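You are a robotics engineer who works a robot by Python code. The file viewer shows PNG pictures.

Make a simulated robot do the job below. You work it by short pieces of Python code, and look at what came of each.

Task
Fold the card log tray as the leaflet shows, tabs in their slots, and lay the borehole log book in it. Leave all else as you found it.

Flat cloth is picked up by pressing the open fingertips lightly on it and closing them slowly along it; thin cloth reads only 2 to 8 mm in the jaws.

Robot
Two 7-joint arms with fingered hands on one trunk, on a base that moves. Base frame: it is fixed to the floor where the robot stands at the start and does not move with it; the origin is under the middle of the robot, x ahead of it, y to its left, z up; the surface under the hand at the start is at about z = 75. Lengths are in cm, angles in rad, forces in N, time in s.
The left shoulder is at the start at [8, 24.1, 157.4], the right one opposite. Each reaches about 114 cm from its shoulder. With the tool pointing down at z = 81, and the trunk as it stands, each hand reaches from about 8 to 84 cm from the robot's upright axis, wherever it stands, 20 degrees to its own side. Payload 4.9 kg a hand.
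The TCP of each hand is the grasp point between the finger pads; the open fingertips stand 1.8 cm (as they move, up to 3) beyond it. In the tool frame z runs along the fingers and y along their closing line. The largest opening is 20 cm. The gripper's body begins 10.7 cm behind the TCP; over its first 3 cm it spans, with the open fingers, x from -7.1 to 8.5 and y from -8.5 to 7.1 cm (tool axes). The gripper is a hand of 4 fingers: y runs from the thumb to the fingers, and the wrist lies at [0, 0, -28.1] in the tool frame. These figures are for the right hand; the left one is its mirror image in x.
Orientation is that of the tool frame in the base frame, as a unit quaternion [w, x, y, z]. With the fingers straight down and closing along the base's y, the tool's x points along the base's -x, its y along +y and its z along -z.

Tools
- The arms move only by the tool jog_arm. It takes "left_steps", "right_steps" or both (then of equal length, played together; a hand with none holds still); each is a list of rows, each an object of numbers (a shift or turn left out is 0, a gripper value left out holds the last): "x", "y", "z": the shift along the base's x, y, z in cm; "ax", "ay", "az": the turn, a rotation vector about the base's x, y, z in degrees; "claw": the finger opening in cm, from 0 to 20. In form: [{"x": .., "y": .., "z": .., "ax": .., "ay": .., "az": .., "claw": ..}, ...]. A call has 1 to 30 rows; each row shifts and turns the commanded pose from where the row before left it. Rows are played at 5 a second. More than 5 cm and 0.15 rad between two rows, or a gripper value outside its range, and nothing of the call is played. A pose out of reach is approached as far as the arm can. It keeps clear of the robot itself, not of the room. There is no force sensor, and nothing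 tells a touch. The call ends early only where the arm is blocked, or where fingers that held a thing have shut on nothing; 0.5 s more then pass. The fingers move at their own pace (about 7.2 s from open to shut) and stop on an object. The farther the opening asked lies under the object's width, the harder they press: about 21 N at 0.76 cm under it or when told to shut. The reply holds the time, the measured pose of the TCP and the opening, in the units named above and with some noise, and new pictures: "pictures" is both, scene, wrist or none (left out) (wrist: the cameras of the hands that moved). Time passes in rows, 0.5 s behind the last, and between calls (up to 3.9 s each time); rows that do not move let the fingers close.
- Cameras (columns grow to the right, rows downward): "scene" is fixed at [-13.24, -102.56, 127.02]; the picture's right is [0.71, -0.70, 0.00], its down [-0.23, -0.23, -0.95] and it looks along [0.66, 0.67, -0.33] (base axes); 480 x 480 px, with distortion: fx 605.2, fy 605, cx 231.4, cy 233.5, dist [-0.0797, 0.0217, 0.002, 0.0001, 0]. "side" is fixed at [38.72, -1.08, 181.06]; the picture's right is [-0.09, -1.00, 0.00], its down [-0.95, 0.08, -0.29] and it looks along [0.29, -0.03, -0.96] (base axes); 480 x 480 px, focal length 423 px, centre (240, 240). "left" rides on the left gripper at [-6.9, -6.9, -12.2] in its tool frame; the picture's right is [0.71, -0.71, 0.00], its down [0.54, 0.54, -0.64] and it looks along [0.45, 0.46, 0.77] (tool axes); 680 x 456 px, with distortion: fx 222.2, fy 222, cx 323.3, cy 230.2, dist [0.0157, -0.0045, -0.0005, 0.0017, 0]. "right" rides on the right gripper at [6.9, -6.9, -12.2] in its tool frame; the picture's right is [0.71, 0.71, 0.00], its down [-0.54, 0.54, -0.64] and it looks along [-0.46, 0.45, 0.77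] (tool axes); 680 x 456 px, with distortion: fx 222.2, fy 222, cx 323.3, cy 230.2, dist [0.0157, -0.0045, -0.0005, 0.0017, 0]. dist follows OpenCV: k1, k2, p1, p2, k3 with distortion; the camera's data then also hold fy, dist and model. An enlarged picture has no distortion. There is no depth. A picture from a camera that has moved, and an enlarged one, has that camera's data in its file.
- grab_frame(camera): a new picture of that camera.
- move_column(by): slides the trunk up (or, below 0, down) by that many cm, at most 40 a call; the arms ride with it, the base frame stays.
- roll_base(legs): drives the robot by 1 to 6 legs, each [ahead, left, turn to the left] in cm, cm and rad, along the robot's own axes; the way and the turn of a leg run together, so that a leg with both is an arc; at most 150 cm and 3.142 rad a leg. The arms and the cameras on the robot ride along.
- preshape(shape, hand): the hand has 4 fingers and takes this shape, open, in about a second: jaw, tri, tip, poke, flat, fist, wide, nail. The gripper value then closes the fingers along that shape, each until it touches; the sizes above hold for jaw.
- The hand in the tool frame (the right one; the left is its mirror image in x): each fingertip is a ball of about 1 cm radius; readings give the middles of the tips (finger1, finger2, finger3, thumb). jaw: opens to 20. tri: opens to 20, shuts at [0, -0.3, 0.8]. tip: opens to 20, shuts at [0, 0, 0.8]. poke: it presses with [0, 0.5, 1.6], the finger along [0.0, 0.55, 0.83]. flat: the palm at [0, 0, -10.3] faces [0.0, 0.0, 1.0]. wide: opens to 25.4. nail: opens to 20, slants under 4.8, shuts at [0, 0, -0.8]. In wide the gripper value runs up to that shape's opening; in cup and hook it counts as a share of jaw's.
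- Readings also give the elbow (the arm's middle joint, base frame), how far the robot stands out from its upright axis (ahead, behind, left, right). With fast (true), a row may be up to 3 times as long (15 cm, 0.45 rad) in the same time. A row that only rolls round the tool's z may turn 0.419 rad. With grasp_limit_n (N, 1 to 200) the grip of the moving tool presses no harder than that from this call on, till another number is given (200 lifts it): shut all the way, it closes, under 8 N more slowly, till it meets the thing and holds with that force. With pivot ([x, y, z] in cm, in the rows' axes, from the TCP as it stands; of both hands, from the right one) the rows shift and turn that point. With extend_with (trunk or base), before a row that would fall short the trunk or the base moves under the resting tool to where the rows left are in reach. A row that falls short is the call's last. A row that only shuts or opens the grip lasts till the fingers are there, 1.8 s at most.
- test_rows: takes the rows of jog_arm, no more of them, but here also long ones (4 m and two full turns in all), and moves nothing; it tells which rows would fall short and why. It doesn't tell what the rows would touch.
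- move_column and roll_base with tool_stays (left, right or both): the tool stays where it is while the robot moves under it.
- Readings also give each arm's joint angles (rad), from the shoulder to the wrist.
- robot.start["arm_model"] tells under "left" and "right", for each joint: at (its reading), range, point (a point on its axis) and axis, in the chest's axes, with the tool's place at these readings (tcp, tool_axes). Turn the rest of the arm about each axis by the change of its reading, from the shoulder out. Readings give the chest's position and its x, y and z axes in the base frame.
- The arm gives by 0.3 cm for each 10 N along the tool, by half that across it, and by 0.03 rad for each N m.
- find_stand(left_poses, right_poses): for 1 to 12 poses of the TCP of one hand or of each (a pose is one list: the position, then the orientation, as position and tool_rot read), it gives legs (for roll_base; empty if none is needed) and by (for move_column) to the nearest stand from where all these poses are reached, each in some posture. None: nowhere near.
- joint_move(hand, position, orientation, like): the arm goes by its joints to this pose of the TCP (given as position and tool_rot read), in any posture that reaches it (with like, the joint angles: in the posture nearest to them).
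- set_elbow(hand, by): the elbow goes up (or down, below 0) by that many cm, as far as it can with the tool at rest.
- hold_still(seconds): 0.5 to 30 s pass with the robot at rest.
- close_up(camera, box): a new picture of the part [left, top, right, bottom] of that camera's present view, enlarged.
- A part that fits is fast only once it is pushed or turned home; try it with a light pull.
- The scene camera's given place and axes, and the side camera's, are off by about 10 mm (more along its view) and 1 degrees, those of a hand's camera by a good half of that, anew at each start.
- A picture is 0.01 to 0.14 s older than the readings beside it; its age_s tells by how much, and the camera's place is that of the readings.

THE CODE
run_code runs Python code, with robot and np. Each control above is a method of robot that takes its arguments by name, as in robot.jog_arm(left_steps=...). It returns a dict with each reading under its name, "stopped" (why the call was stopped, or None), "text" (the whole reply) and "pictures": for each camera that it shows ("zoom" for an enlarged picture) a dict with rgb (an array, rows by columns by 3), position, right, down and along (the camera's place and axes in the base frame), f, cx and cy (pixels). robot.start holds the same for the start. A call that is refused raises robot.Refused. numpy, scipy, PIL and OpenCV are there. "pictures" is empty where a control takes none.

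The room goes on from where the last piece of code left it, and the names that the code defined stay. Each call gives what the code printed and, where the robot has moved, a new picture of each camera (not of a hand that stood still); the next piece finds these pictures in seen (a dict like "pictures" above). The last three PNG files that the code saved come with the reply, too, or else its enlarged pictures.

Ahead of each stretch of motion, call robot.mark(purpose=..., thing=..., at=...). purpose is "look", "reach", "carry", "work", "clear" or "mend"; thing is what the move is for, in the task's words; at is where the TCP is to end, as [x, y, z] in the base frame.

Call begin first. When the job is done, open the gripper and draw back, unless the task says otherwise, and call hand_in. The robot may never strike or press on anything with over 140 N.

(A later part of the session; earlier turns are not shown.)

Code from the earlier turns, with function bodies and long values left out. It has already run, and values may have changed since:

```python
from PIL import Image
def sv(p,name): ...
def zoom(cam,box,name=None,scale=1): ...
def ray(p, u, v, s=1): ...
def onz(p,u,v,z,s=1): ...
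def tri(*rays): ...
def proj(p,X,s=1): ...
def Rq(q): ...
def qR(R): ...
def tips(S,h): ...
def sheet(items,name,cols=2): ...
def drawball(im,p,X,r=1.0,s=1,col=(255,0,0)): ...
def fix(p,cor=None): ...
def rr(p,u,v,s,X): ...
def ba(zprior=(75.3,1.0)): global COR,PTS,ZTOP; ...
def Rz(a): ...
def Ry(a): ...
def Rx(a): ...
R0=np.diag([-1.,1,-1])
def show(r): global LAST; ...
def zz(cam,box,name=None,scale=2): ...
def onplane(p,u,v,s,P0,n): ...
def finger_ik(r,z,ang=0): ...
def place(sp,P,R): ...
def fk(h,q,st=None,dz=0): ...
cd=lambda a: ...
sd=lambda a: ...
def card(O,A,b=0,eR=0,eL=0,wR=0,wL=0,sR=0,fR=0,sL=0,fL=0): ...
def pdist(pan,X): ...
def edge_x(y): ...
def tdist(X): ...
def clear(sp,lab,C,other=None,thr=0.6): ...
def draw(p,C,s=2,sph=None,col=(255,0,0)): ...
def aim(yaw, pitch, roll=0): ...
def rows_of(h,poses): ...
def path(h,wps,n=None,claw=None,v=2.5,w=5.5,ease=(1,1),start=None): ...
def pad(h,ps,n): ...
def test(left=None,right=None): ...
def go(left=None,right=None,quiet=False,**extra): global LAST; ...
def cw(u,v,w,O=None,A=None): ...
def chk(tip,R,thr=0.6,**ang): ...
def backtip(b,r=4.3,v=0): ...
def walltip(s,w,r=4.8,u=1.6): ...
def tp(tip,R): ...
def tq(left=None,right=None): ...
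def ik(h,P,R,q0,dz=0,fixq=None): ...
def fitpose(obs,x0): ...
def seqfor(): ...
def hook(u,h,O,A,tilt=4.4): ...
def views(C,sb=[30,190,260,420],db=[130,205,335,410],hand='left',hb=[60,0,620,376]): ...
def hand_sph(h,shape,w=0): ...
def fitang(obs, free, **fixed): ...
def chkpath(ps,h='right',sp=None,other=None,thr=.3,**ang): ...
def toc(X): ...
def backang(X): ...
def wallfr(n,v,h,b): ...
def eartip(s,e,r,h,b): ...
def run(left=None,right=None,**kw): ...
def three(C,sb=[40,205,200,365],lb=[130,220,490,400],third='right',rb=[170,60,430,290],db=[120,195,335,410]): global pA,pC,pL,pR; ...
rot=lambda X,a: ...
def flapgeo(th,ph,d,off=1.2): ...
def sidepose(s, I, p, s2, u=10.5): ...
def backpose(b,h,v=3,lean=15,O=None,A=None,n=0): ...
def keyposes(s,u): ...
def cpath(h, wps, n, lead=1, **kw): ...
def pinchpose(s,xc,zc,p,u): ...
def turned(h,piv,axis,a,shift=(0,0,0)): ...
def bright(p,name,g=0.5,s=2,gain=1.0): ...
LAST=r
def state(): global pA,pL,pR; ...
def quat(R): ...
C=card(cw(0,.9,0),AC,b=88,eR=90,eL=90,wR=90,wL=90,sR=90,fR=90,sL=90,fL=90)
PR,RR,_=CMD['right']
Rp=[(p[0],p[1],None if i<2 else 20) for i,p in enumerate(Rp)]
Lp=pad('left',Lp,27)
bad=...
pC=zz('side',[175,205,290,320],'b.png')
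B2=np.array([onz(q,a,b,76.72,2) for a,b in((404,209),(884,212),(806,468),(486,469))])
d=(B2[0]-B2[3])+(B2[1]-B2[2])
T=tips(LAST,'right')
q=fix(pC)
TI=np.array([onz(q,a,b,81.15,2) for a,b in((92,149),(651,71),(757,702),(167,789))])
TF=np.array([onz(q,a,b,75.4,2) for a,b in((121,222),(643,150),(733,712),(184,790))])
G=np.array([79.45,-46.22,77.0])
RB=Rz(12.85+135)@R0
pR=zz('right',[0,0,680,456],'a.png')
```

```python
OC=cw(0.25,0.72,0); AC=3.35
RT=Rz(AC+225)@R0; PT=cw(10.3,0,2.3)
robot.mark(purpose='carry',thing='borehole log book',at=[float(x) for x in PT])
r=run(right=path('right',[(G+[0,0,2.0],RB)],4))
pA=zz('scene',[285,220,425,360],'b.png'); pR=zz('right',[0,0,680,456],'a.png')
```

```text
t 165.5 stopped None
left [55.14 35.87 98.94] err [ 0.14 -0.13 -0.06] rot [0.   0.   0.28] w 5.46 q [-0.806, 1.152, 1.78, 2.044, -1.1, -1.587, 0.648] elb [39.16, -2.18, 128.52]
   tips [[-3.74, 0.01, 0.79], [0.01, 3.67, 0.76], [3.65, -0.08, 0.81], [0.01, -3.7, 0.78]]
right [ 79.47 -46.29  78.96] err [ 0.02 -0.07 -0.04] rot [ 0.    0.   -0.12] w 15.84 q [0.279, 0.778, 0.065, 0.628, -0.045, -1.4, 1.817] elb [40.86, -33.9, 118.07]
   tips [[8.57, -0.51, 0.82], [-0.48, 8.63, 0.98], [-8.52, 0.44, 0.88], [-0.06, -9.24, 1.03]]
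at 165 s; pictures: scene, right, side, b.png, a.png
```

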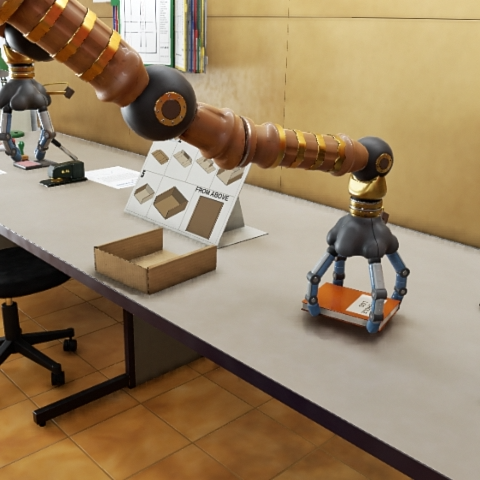

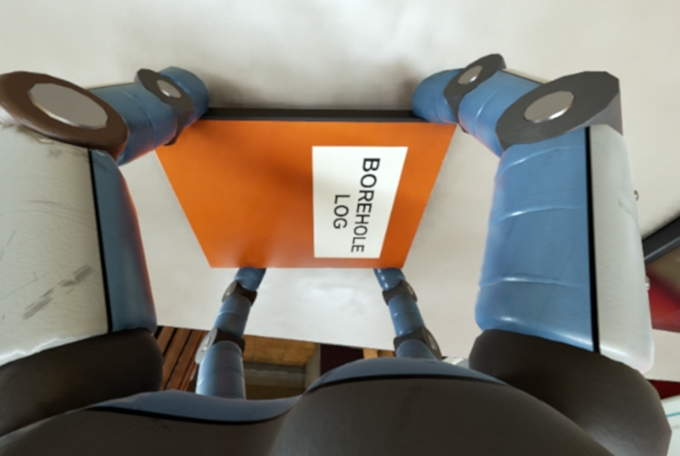

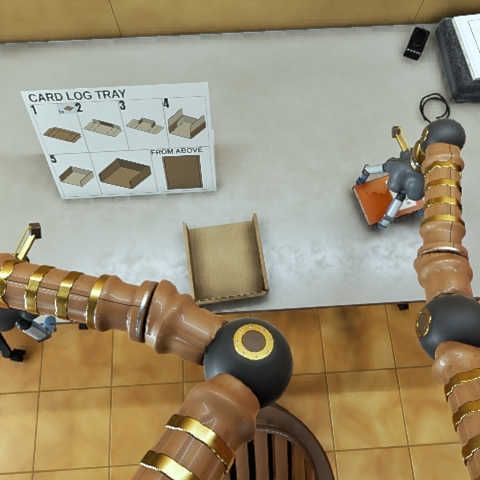

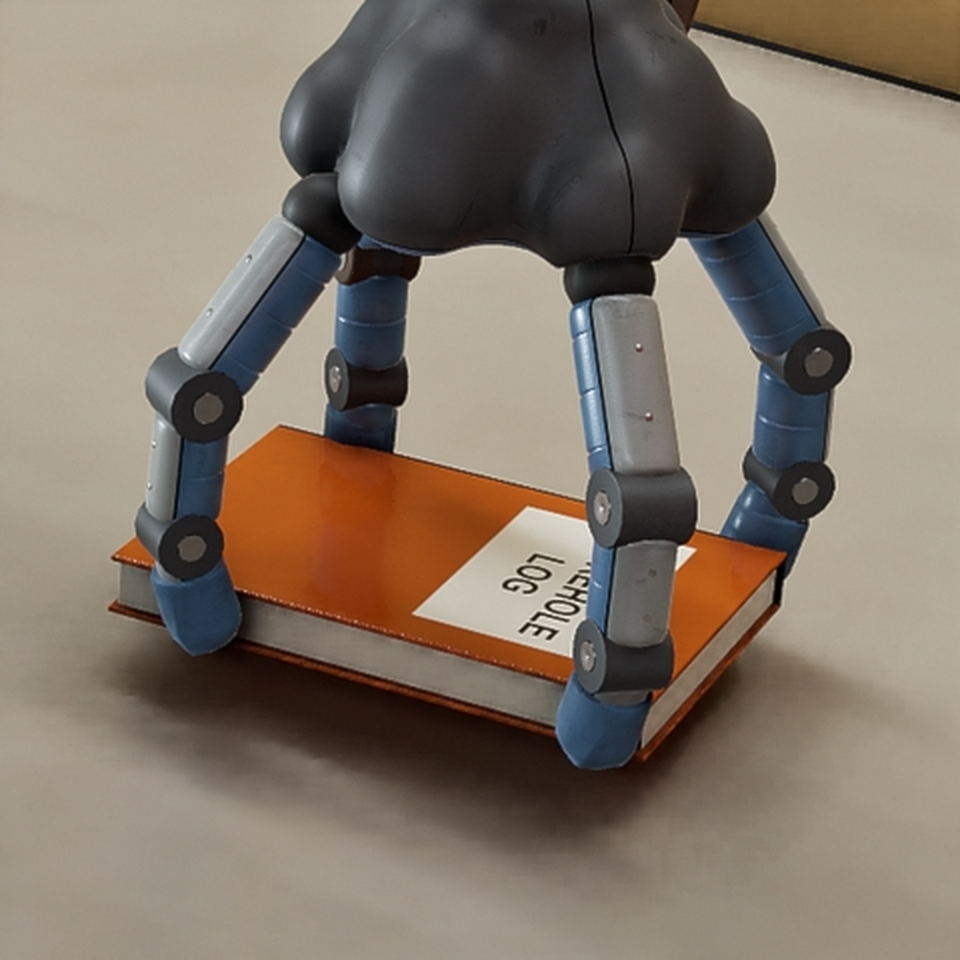

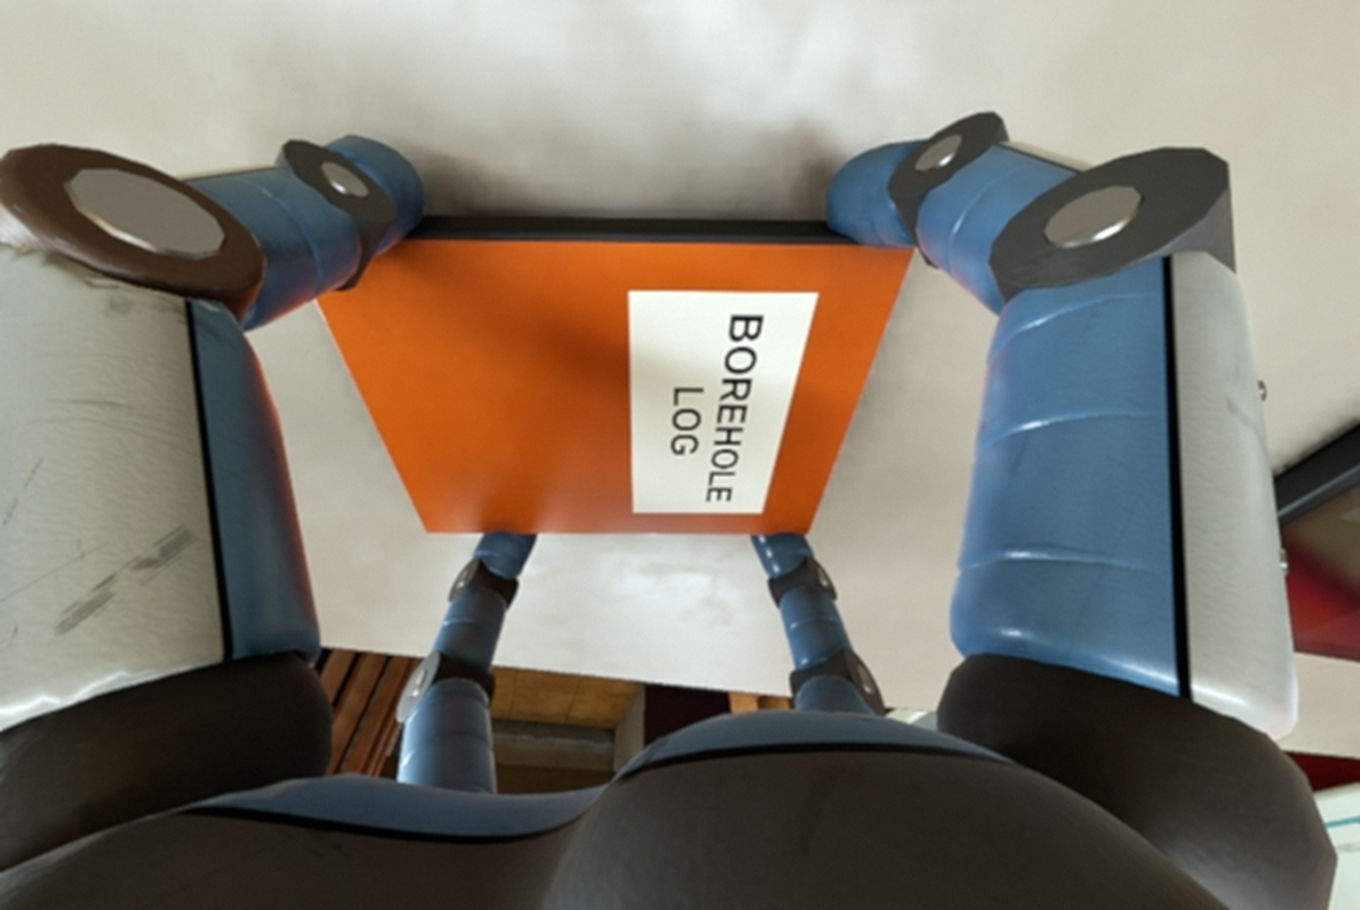

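```python
PT=cw(10.25,0,2.35); H=PT+[0,0,6.9]
mid=lambda t,z:(np.array([*(G[:2]*(1-t)+PT[:2]*t),z]),Rz(147.85+(AC+225-147.85)*t)@R0)
ps=path('right',[mid(.12,83),mid(.5,86.5),mid(.92,86),(H,RT)],n=24)
r=run(right=ps)
print([toc(t) for t in tips(LAST,'right')])
C=card(OC,AC,b=88,eR=90,eL=90,wR=90,wL=90,sR=90,fR=90,sL=90,fL=90); C2={k:v for k,v in C.items() if k in('stripL','stripR','back','base')}
pR=zz('right',[0,0,680,456]); draw(pR,C2,2,tips(LAST,'right')).save('a.png'); pC=zz('side',[175,195,290,310],'b.png'); pA=zz('scene',[80,170,230,310],'c.png')
```

```text
t 171.4 stopped None
left [55.18 36.08 98.77] err [ 0.18  0.08 -0.23] rot [0.   0.   0.28] w 5.46 q [-0.808, 1.152, 1.78, 2.04, -1.101, -1.585, 0.651] elb [38.61, -2.4, 128.58]
   tips [[-3.74, 0.01, 0.79], [0.01, 3.67, 0.76], [3.65, -0.08, 0.81], [0.01, -3.7, 0.78]]
right [67.   -0.41 84.3 ] err [ 0.2  -0.02  0.05] rot [ 0.06  0.15 -0.19] w 15.85 q [-0.159, 0.429, -0.328, 1.368, 0.136, -1.772, 1.216] elb [29.59, -19.26, 108.45]
   tips [[8.57, -0.51, 0.82], [-0.48, 8.63, 0.98], [-8.52, 0.44, 0.88], [0.0, -9.25, 1.0]]
[array([16.16,  6.37,  8.47]), array([16.18, -6.49,  8.3 ]), array([ 4.71, -6.35,  8.43]), array([3.92, 6.53, 8.32])]
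at 171 s; pictures: scene, right, side, a.png, b.png, c.png
```

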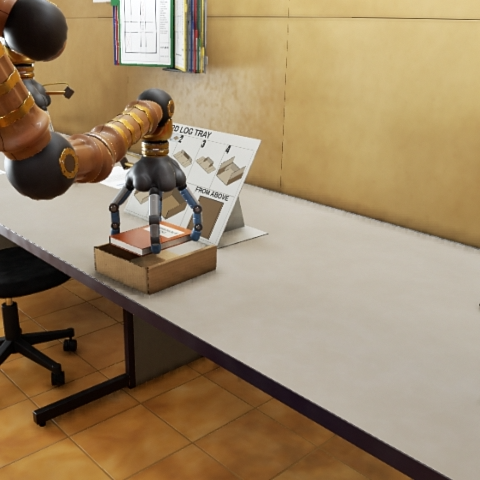

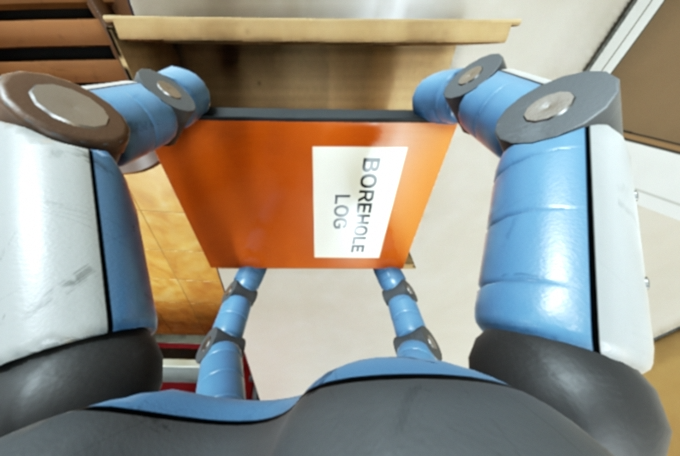

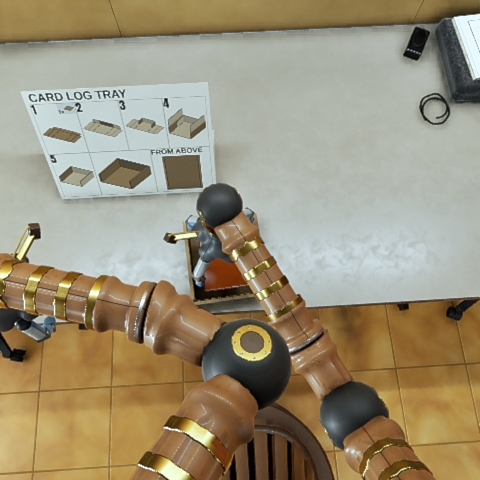

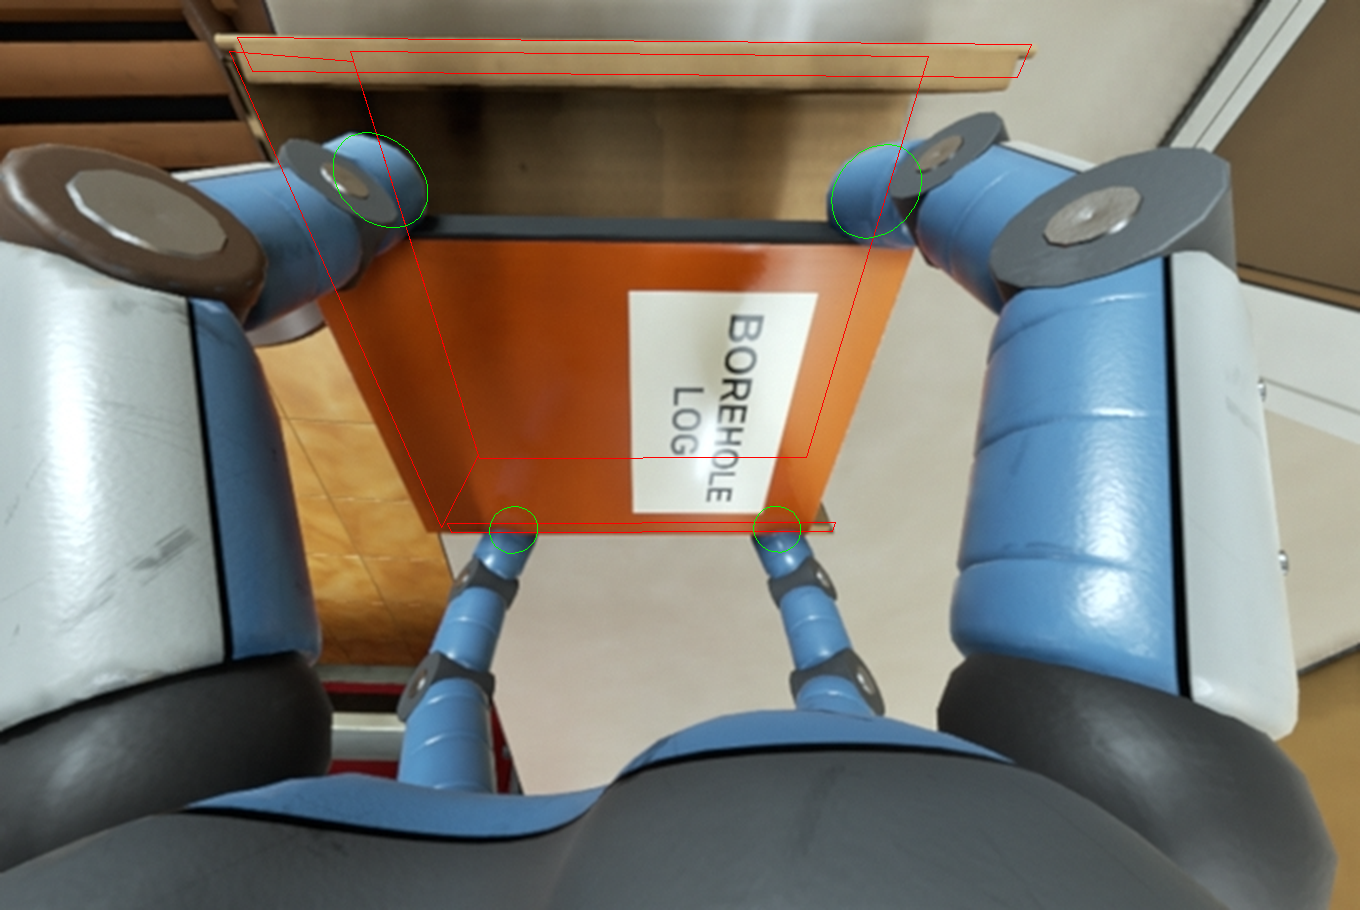

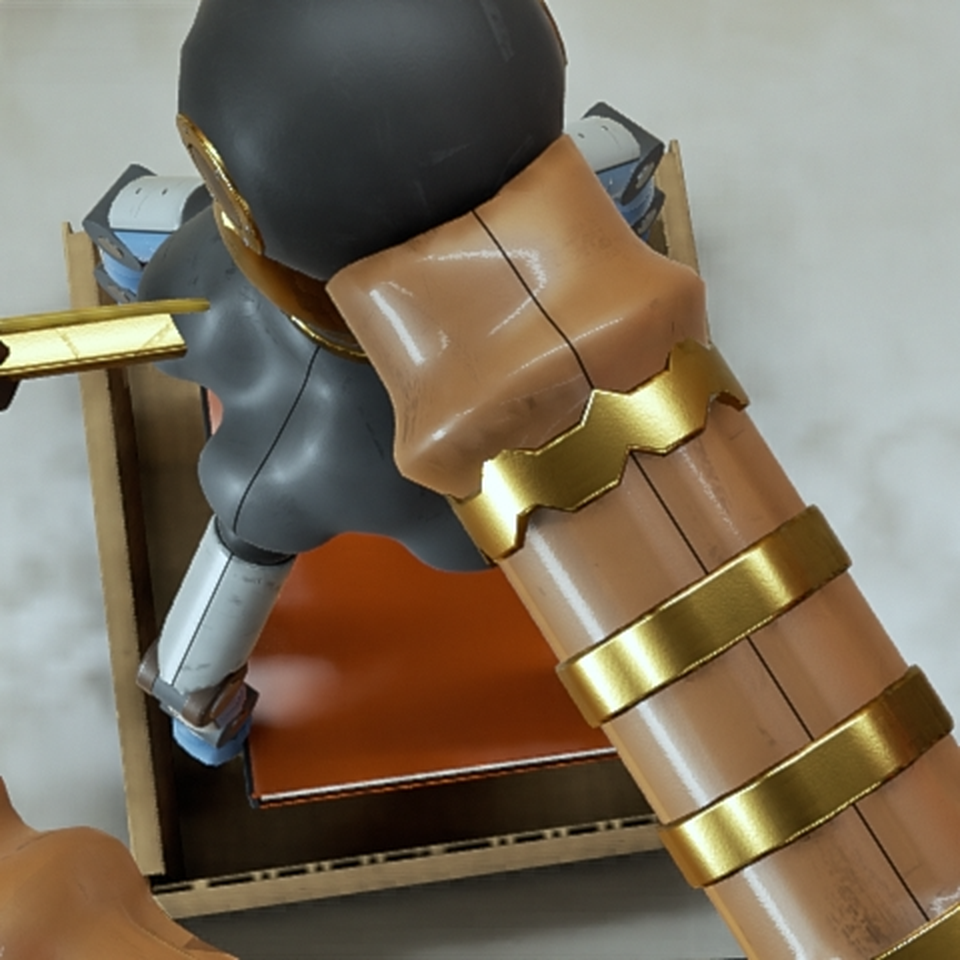

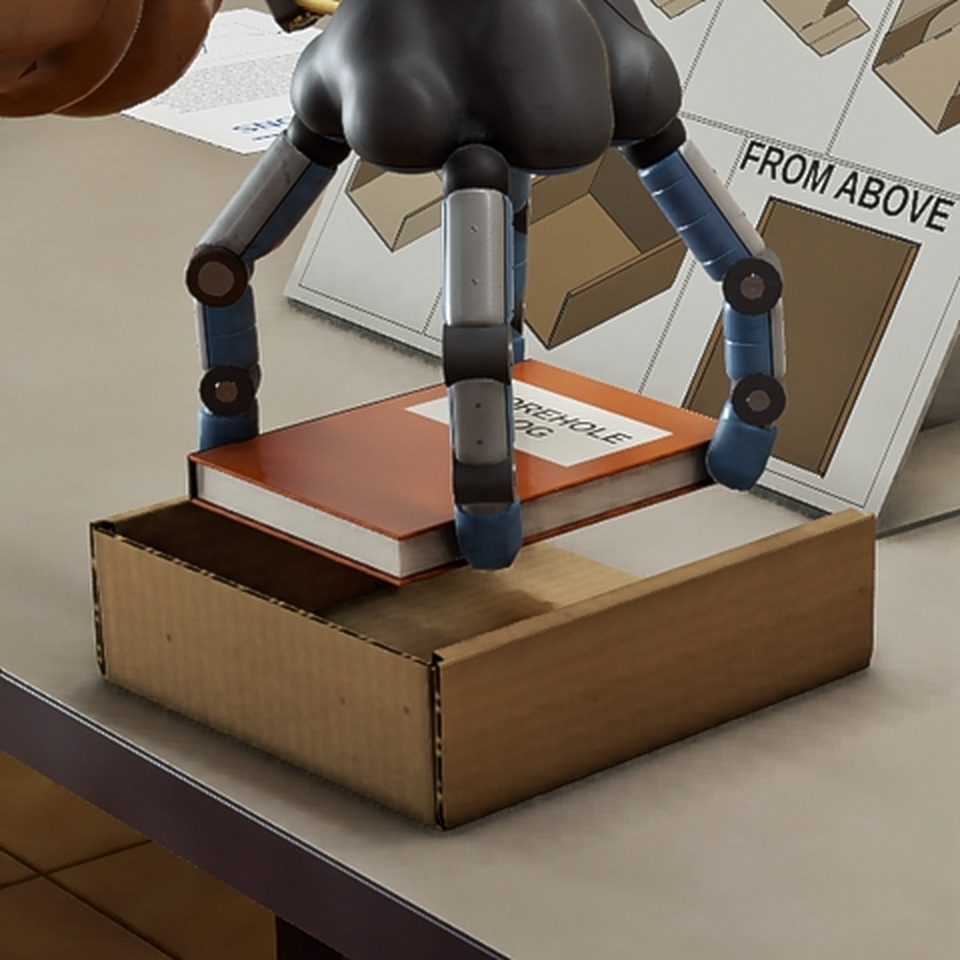

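```python
PT=cw(10.2,-.03,2.3)
r=run(right=path('right',[(PT,RT)],9))
print([toc(t) for t in tips(LAST,'right')])
pR=zz('right',[0,0,680,456]); draw(pR,C2,2).save('a.png'); pC=zz('side',[175,195,290,310],'b.png'); pA=zz('scene',[80,170,230,310],'c.png')
```

```text
t 173.5 stopped None
left [55.17 36.08 98.78] err [ 0.17  0.08 -0.22] rot [0.   0.   0.28] w 5.46 q [-0.808, 1.152, 1.78, 2.04, -1.101, -1.585, 0.651] elb [38.61, -2.4, 128.58]
   tips [[-3.74, 0.01, 0.79], [0.01, 3.67, 0.76], [3.65, -0.08, 0.81], [0.01, -3.7, 0.78]]
right [66.74 -0.57 77.37] err [-0.02 -0.15  0.07] rot [-0.05  0.1  -0.3 ] w 15.85 q [-0.173, 0.421, -0.325, 1.208, 0.129, -1.607, 1.208] elb [29.19, -19.15, 108.04]
   tips [[8.57, -0.51, 0.82], [-0.48, 8.63, 0.98], [-8.52, 0.44, 0.88], [0.0, -9.25, 1.0]]
[array([15.91,  6.22,  1.53]), array([15.9 , -6.65,  1.38]), array([ 4.43, -6.48,  1.51]), array([3.67, 6.4 , 1.38])]
at 173 s; pictures: scene, right, side, a.png, b.png, c.png
```

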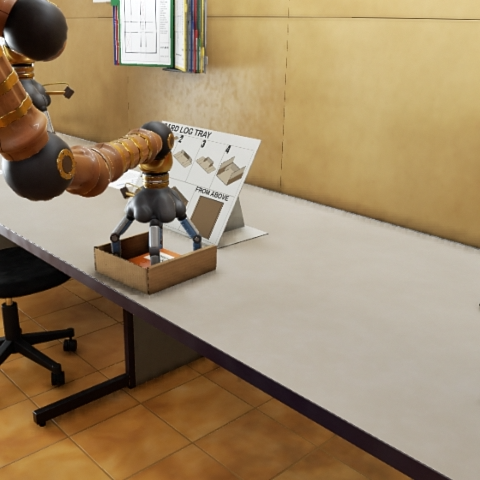

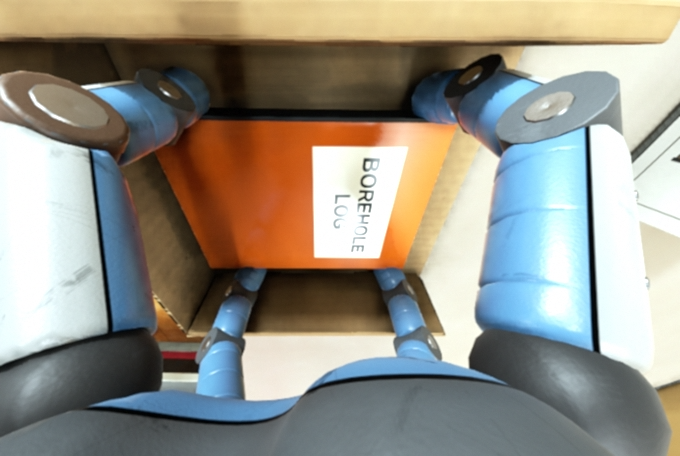

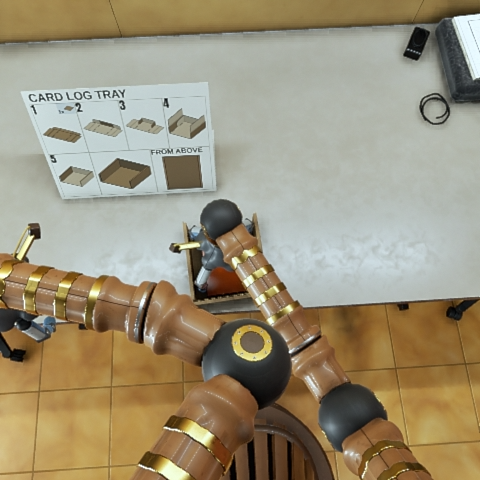

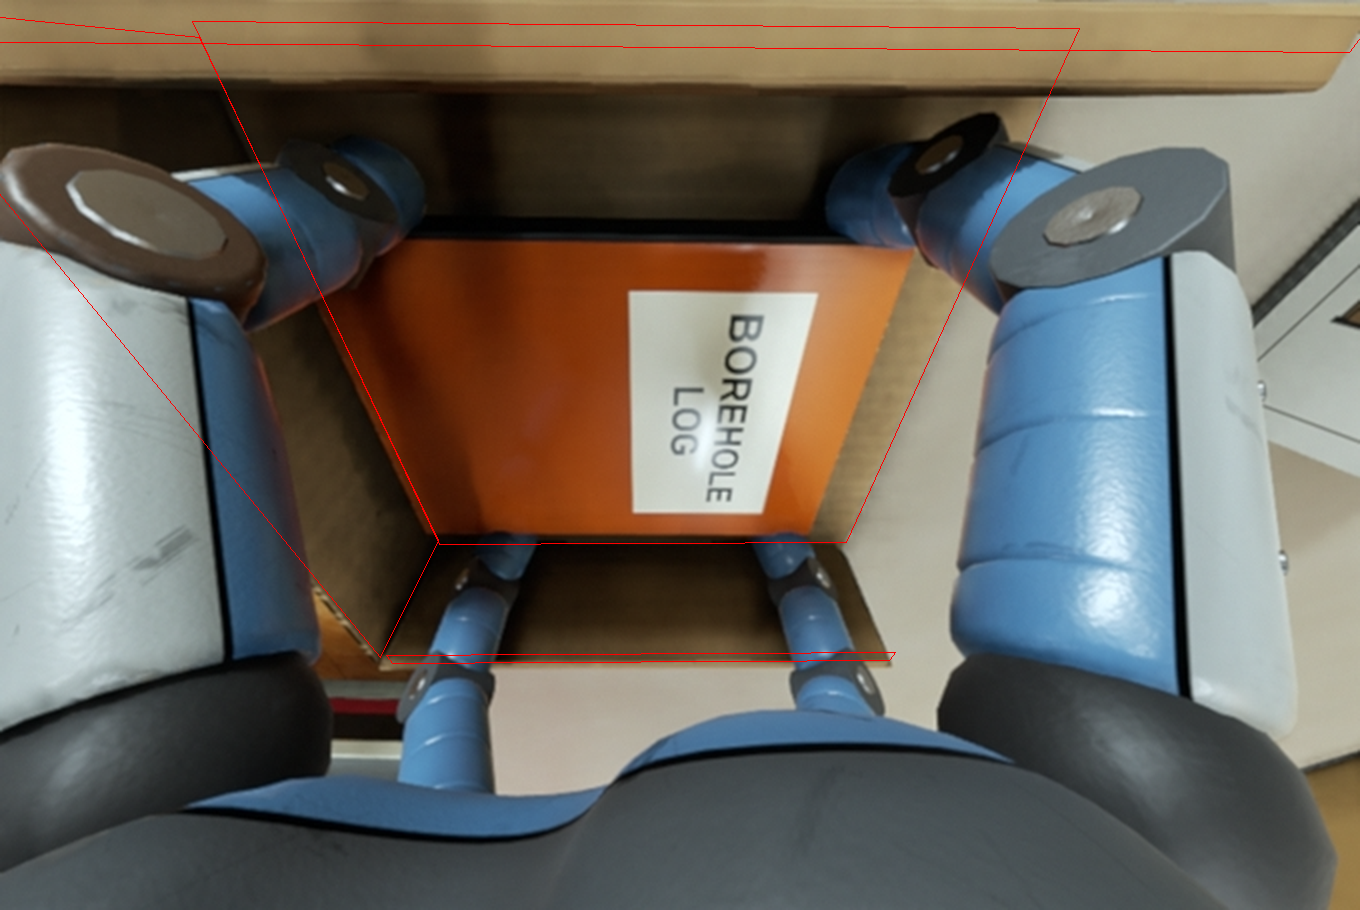

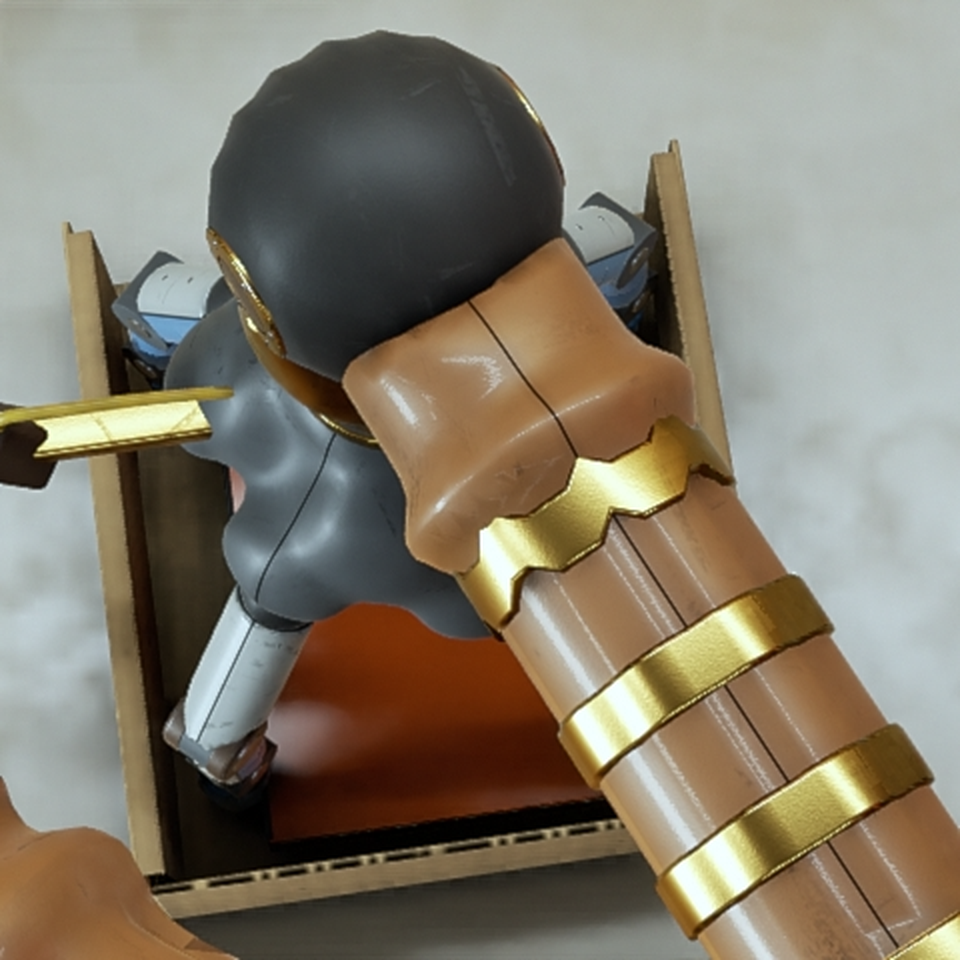

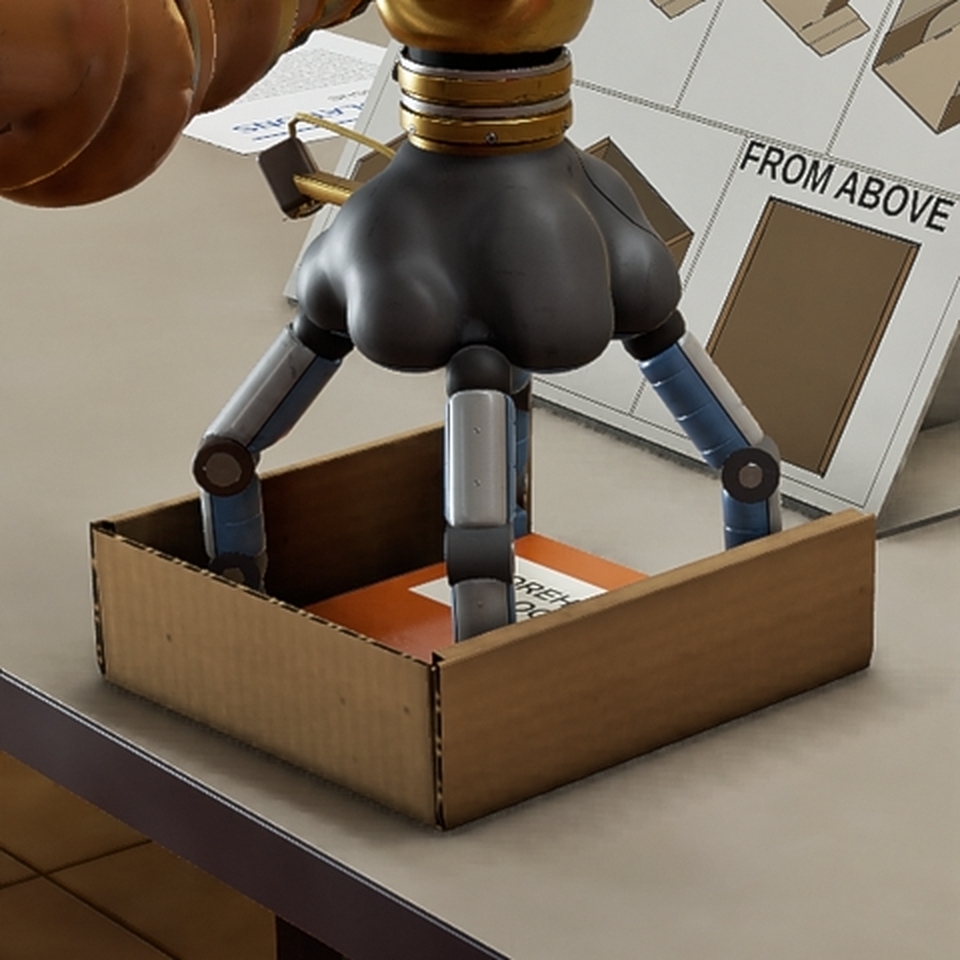

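```python
END=np.array([58,-30,98.])
robot.mark(purpose='clear',thing='borehole log book and tray',at=[float(x) for x in END])
r=run(right=[(PT,RT,17.3)])
rad=np.linalg.norm(np.array(LAST['right_fingertips'])[:,:2],axis=1); print(rad); assert rad.min()>9.4
V=Rz(AC)[:,1]
r=run(right=path('right',[(PT+V*.12+[0,0,2],RT),(PT+V*.12+[0,0,7.5],RT),(PT+[-1.2,-4,13],RT),(END,Rz(205)@R0)],n=19))
pC=zz('side',[175,205,290,320],'b.png'); pA=zz('scene',[80,200,230,310],'c.png')
```

```text
t 174.6 stopped None
left [55.17 36.07 98.77] err [ 0.17  0.07 -0.23] rot [0.   0.   0.28] w 5.46 q [-0.808, 1.152, 1.78, 2.04, -1.101, -1.585, 0.651] elb [38.61, -2.4, 128.58]
   tips [[-3.74, 0.01, 0.79], [0.01, 3.67, 0.76], [3.65, -0.08, 0.81], [0.01, -3.7, 0.78]]
right [66.73 -0.53 77.36] err [-0.03 -0.11  0.06] rot [-0.05  0.1  -0.19] w 17.25 q [-0.175, 0.422, -0.325, 1.206, 0.131, -1.607, 1.206] elb [29.19, -19.15, 108.04]
   tips [[9.55, -0.04, 0.86], [-0.11, 9.64, 0.92], [-9.57, 0.03, 0.83], [-0.01, -9.83, 0.86]]
[9.55 9.64 9.57 9.83]
t 179.9 stopped None
left [55.19 35.83 98.86] err [ 0.19 -0.17 -0.14] rot [0.   0.   0.28] w 5.46 q [-0.806, 1.152, 1.78, 2.039, -1.1, -1.585, 0.651] elb [38.92, -2.14, 128.3]
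   tips [[-3.74, 0.01, 0.79], [0.01, 3.67, 0.76], [3.65, -0.08, 0.81], [0.01, -3.7, 0.78]]
right [ 58.17 -30.21  98.09] err [ 0.17 -0.21  0.09] rot [ 0.16 -0.2  -0.04] w 17.33 q [1.18, 0.757, -1.496, 1.981, 0.81, -1.908, 1.765] elb [23.64, -51.19, 115.3]
   tips [[9.58, -0.04, 0.72], [0.06, 9.58, 0.97], [-9.57, 0.03, 0.83], [0.03, -9.75, 0.82]]
at 180 s; pictures: scene, right, side, b.png, c.png
```

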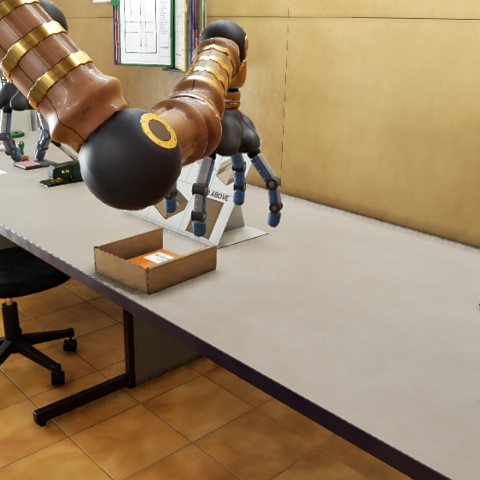

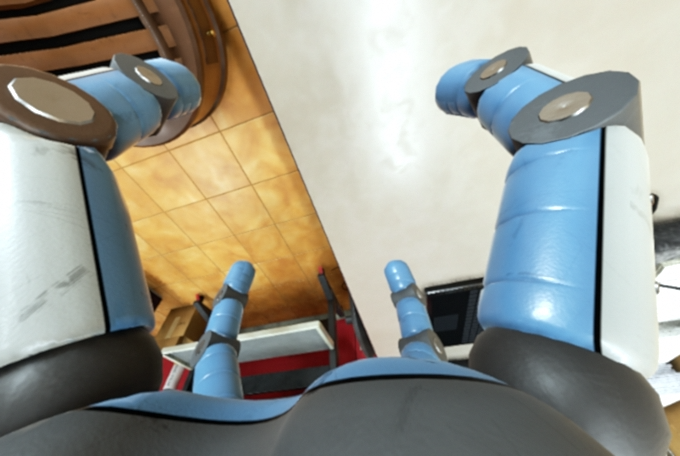

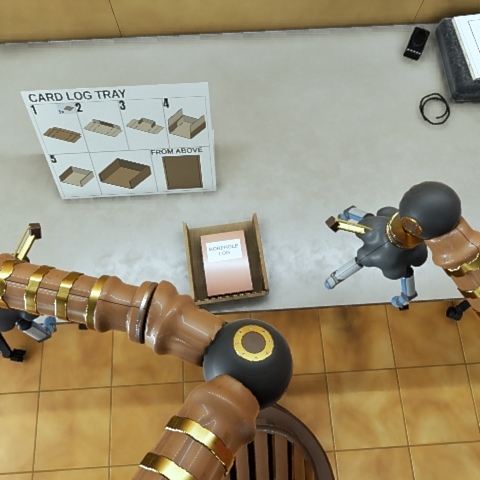

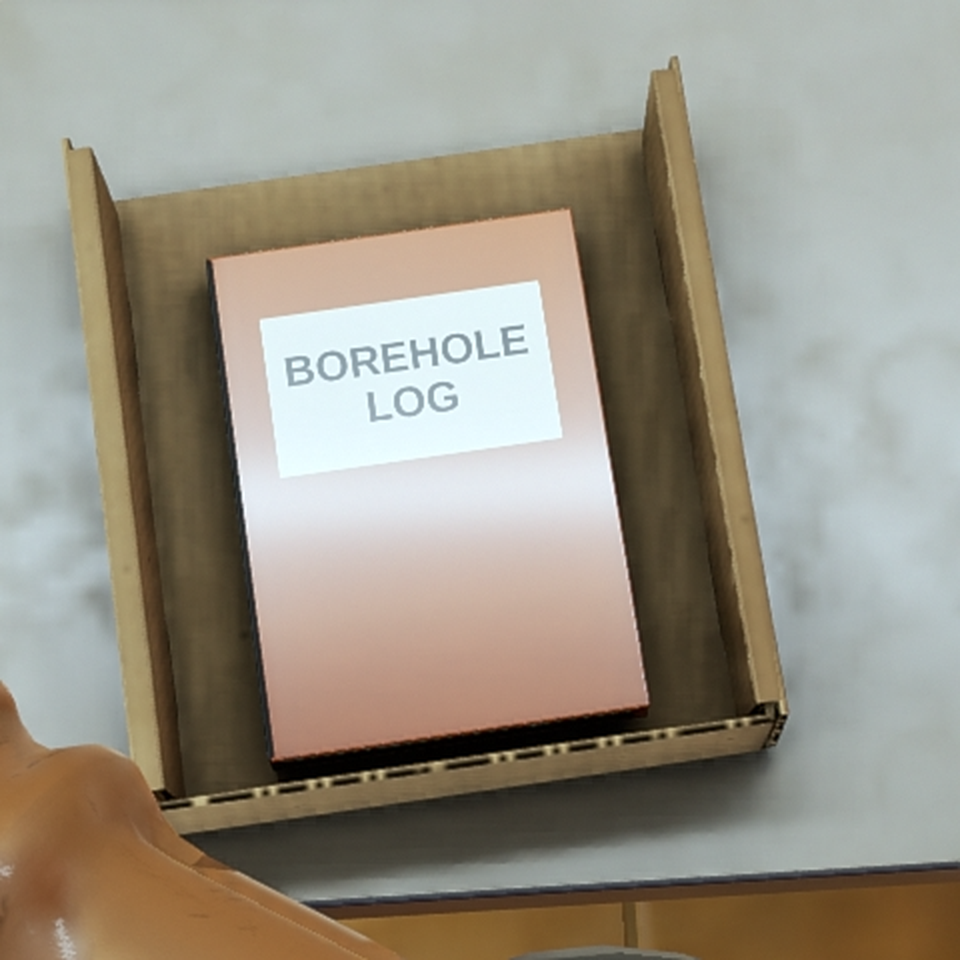

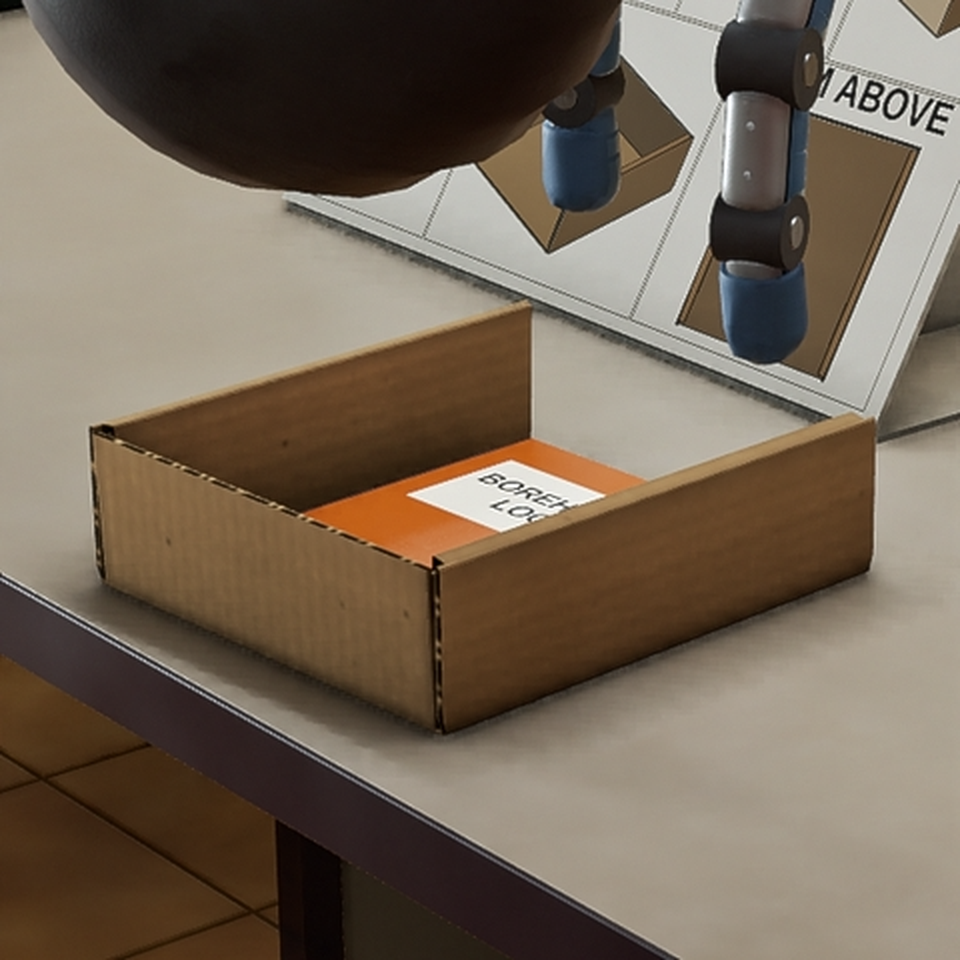

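```python
a=robot.grab_frame(camera='side')['pictures']['side']['rgb']; b=robot.grab_frame(camera='scene')['pictures']['scene']['rgb']
S=robot.start['pictures']
Image.fromarray(np.vstack([np.hstack([S['side']['rgb'],a]),np.hstack([S['scene']['rgb'],b])])).save('a.png')
bright(zz('side',[178,262,218,302]),'b.png',.7,2,1.5); bright(zz('side',[238,252,278,292]),'c.png',.7,2,1.5)
```

```text
at 180 s; pictures: a.png, b.png, c.png
```

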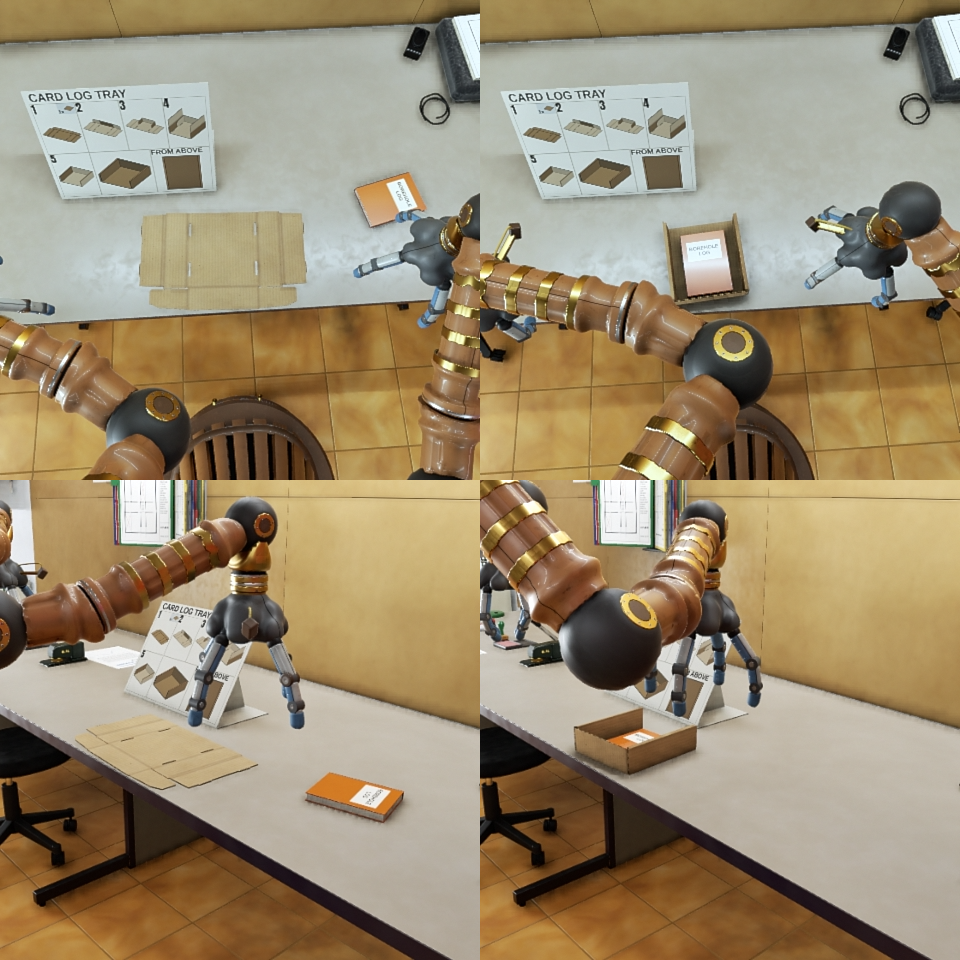

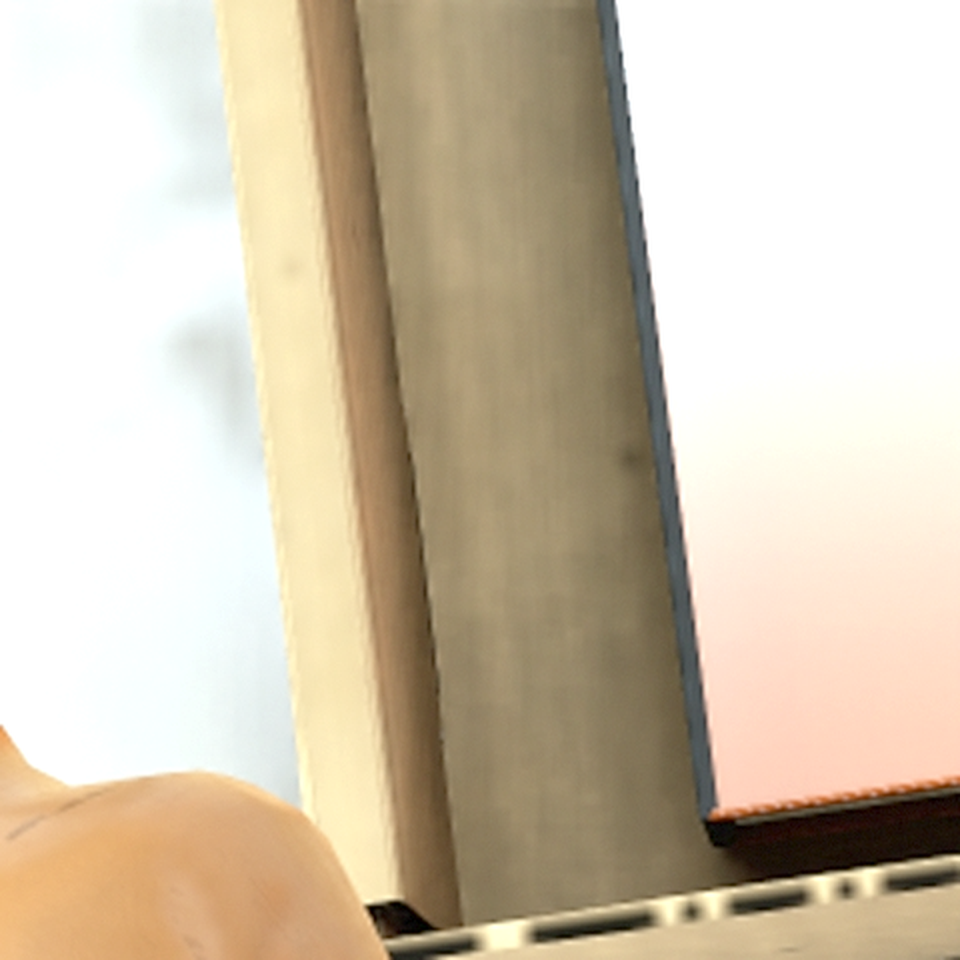

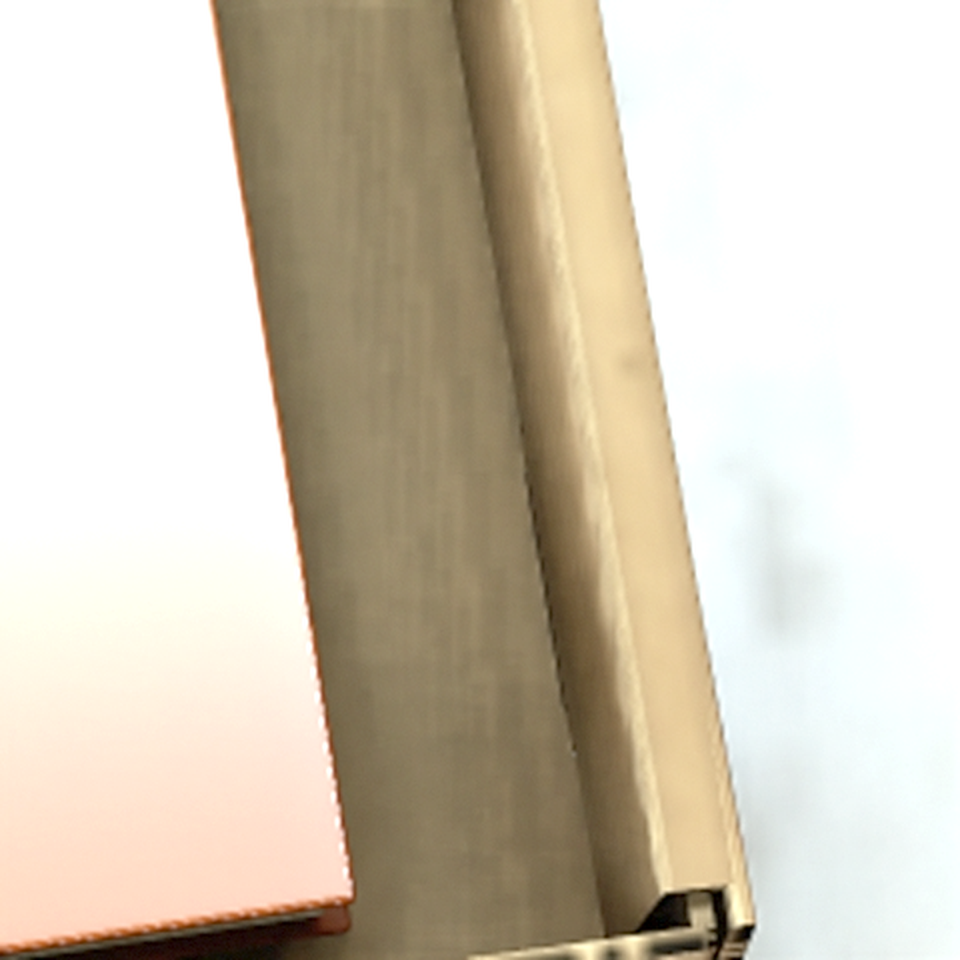

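Request:
hand_in()

```text
Handed in.
```

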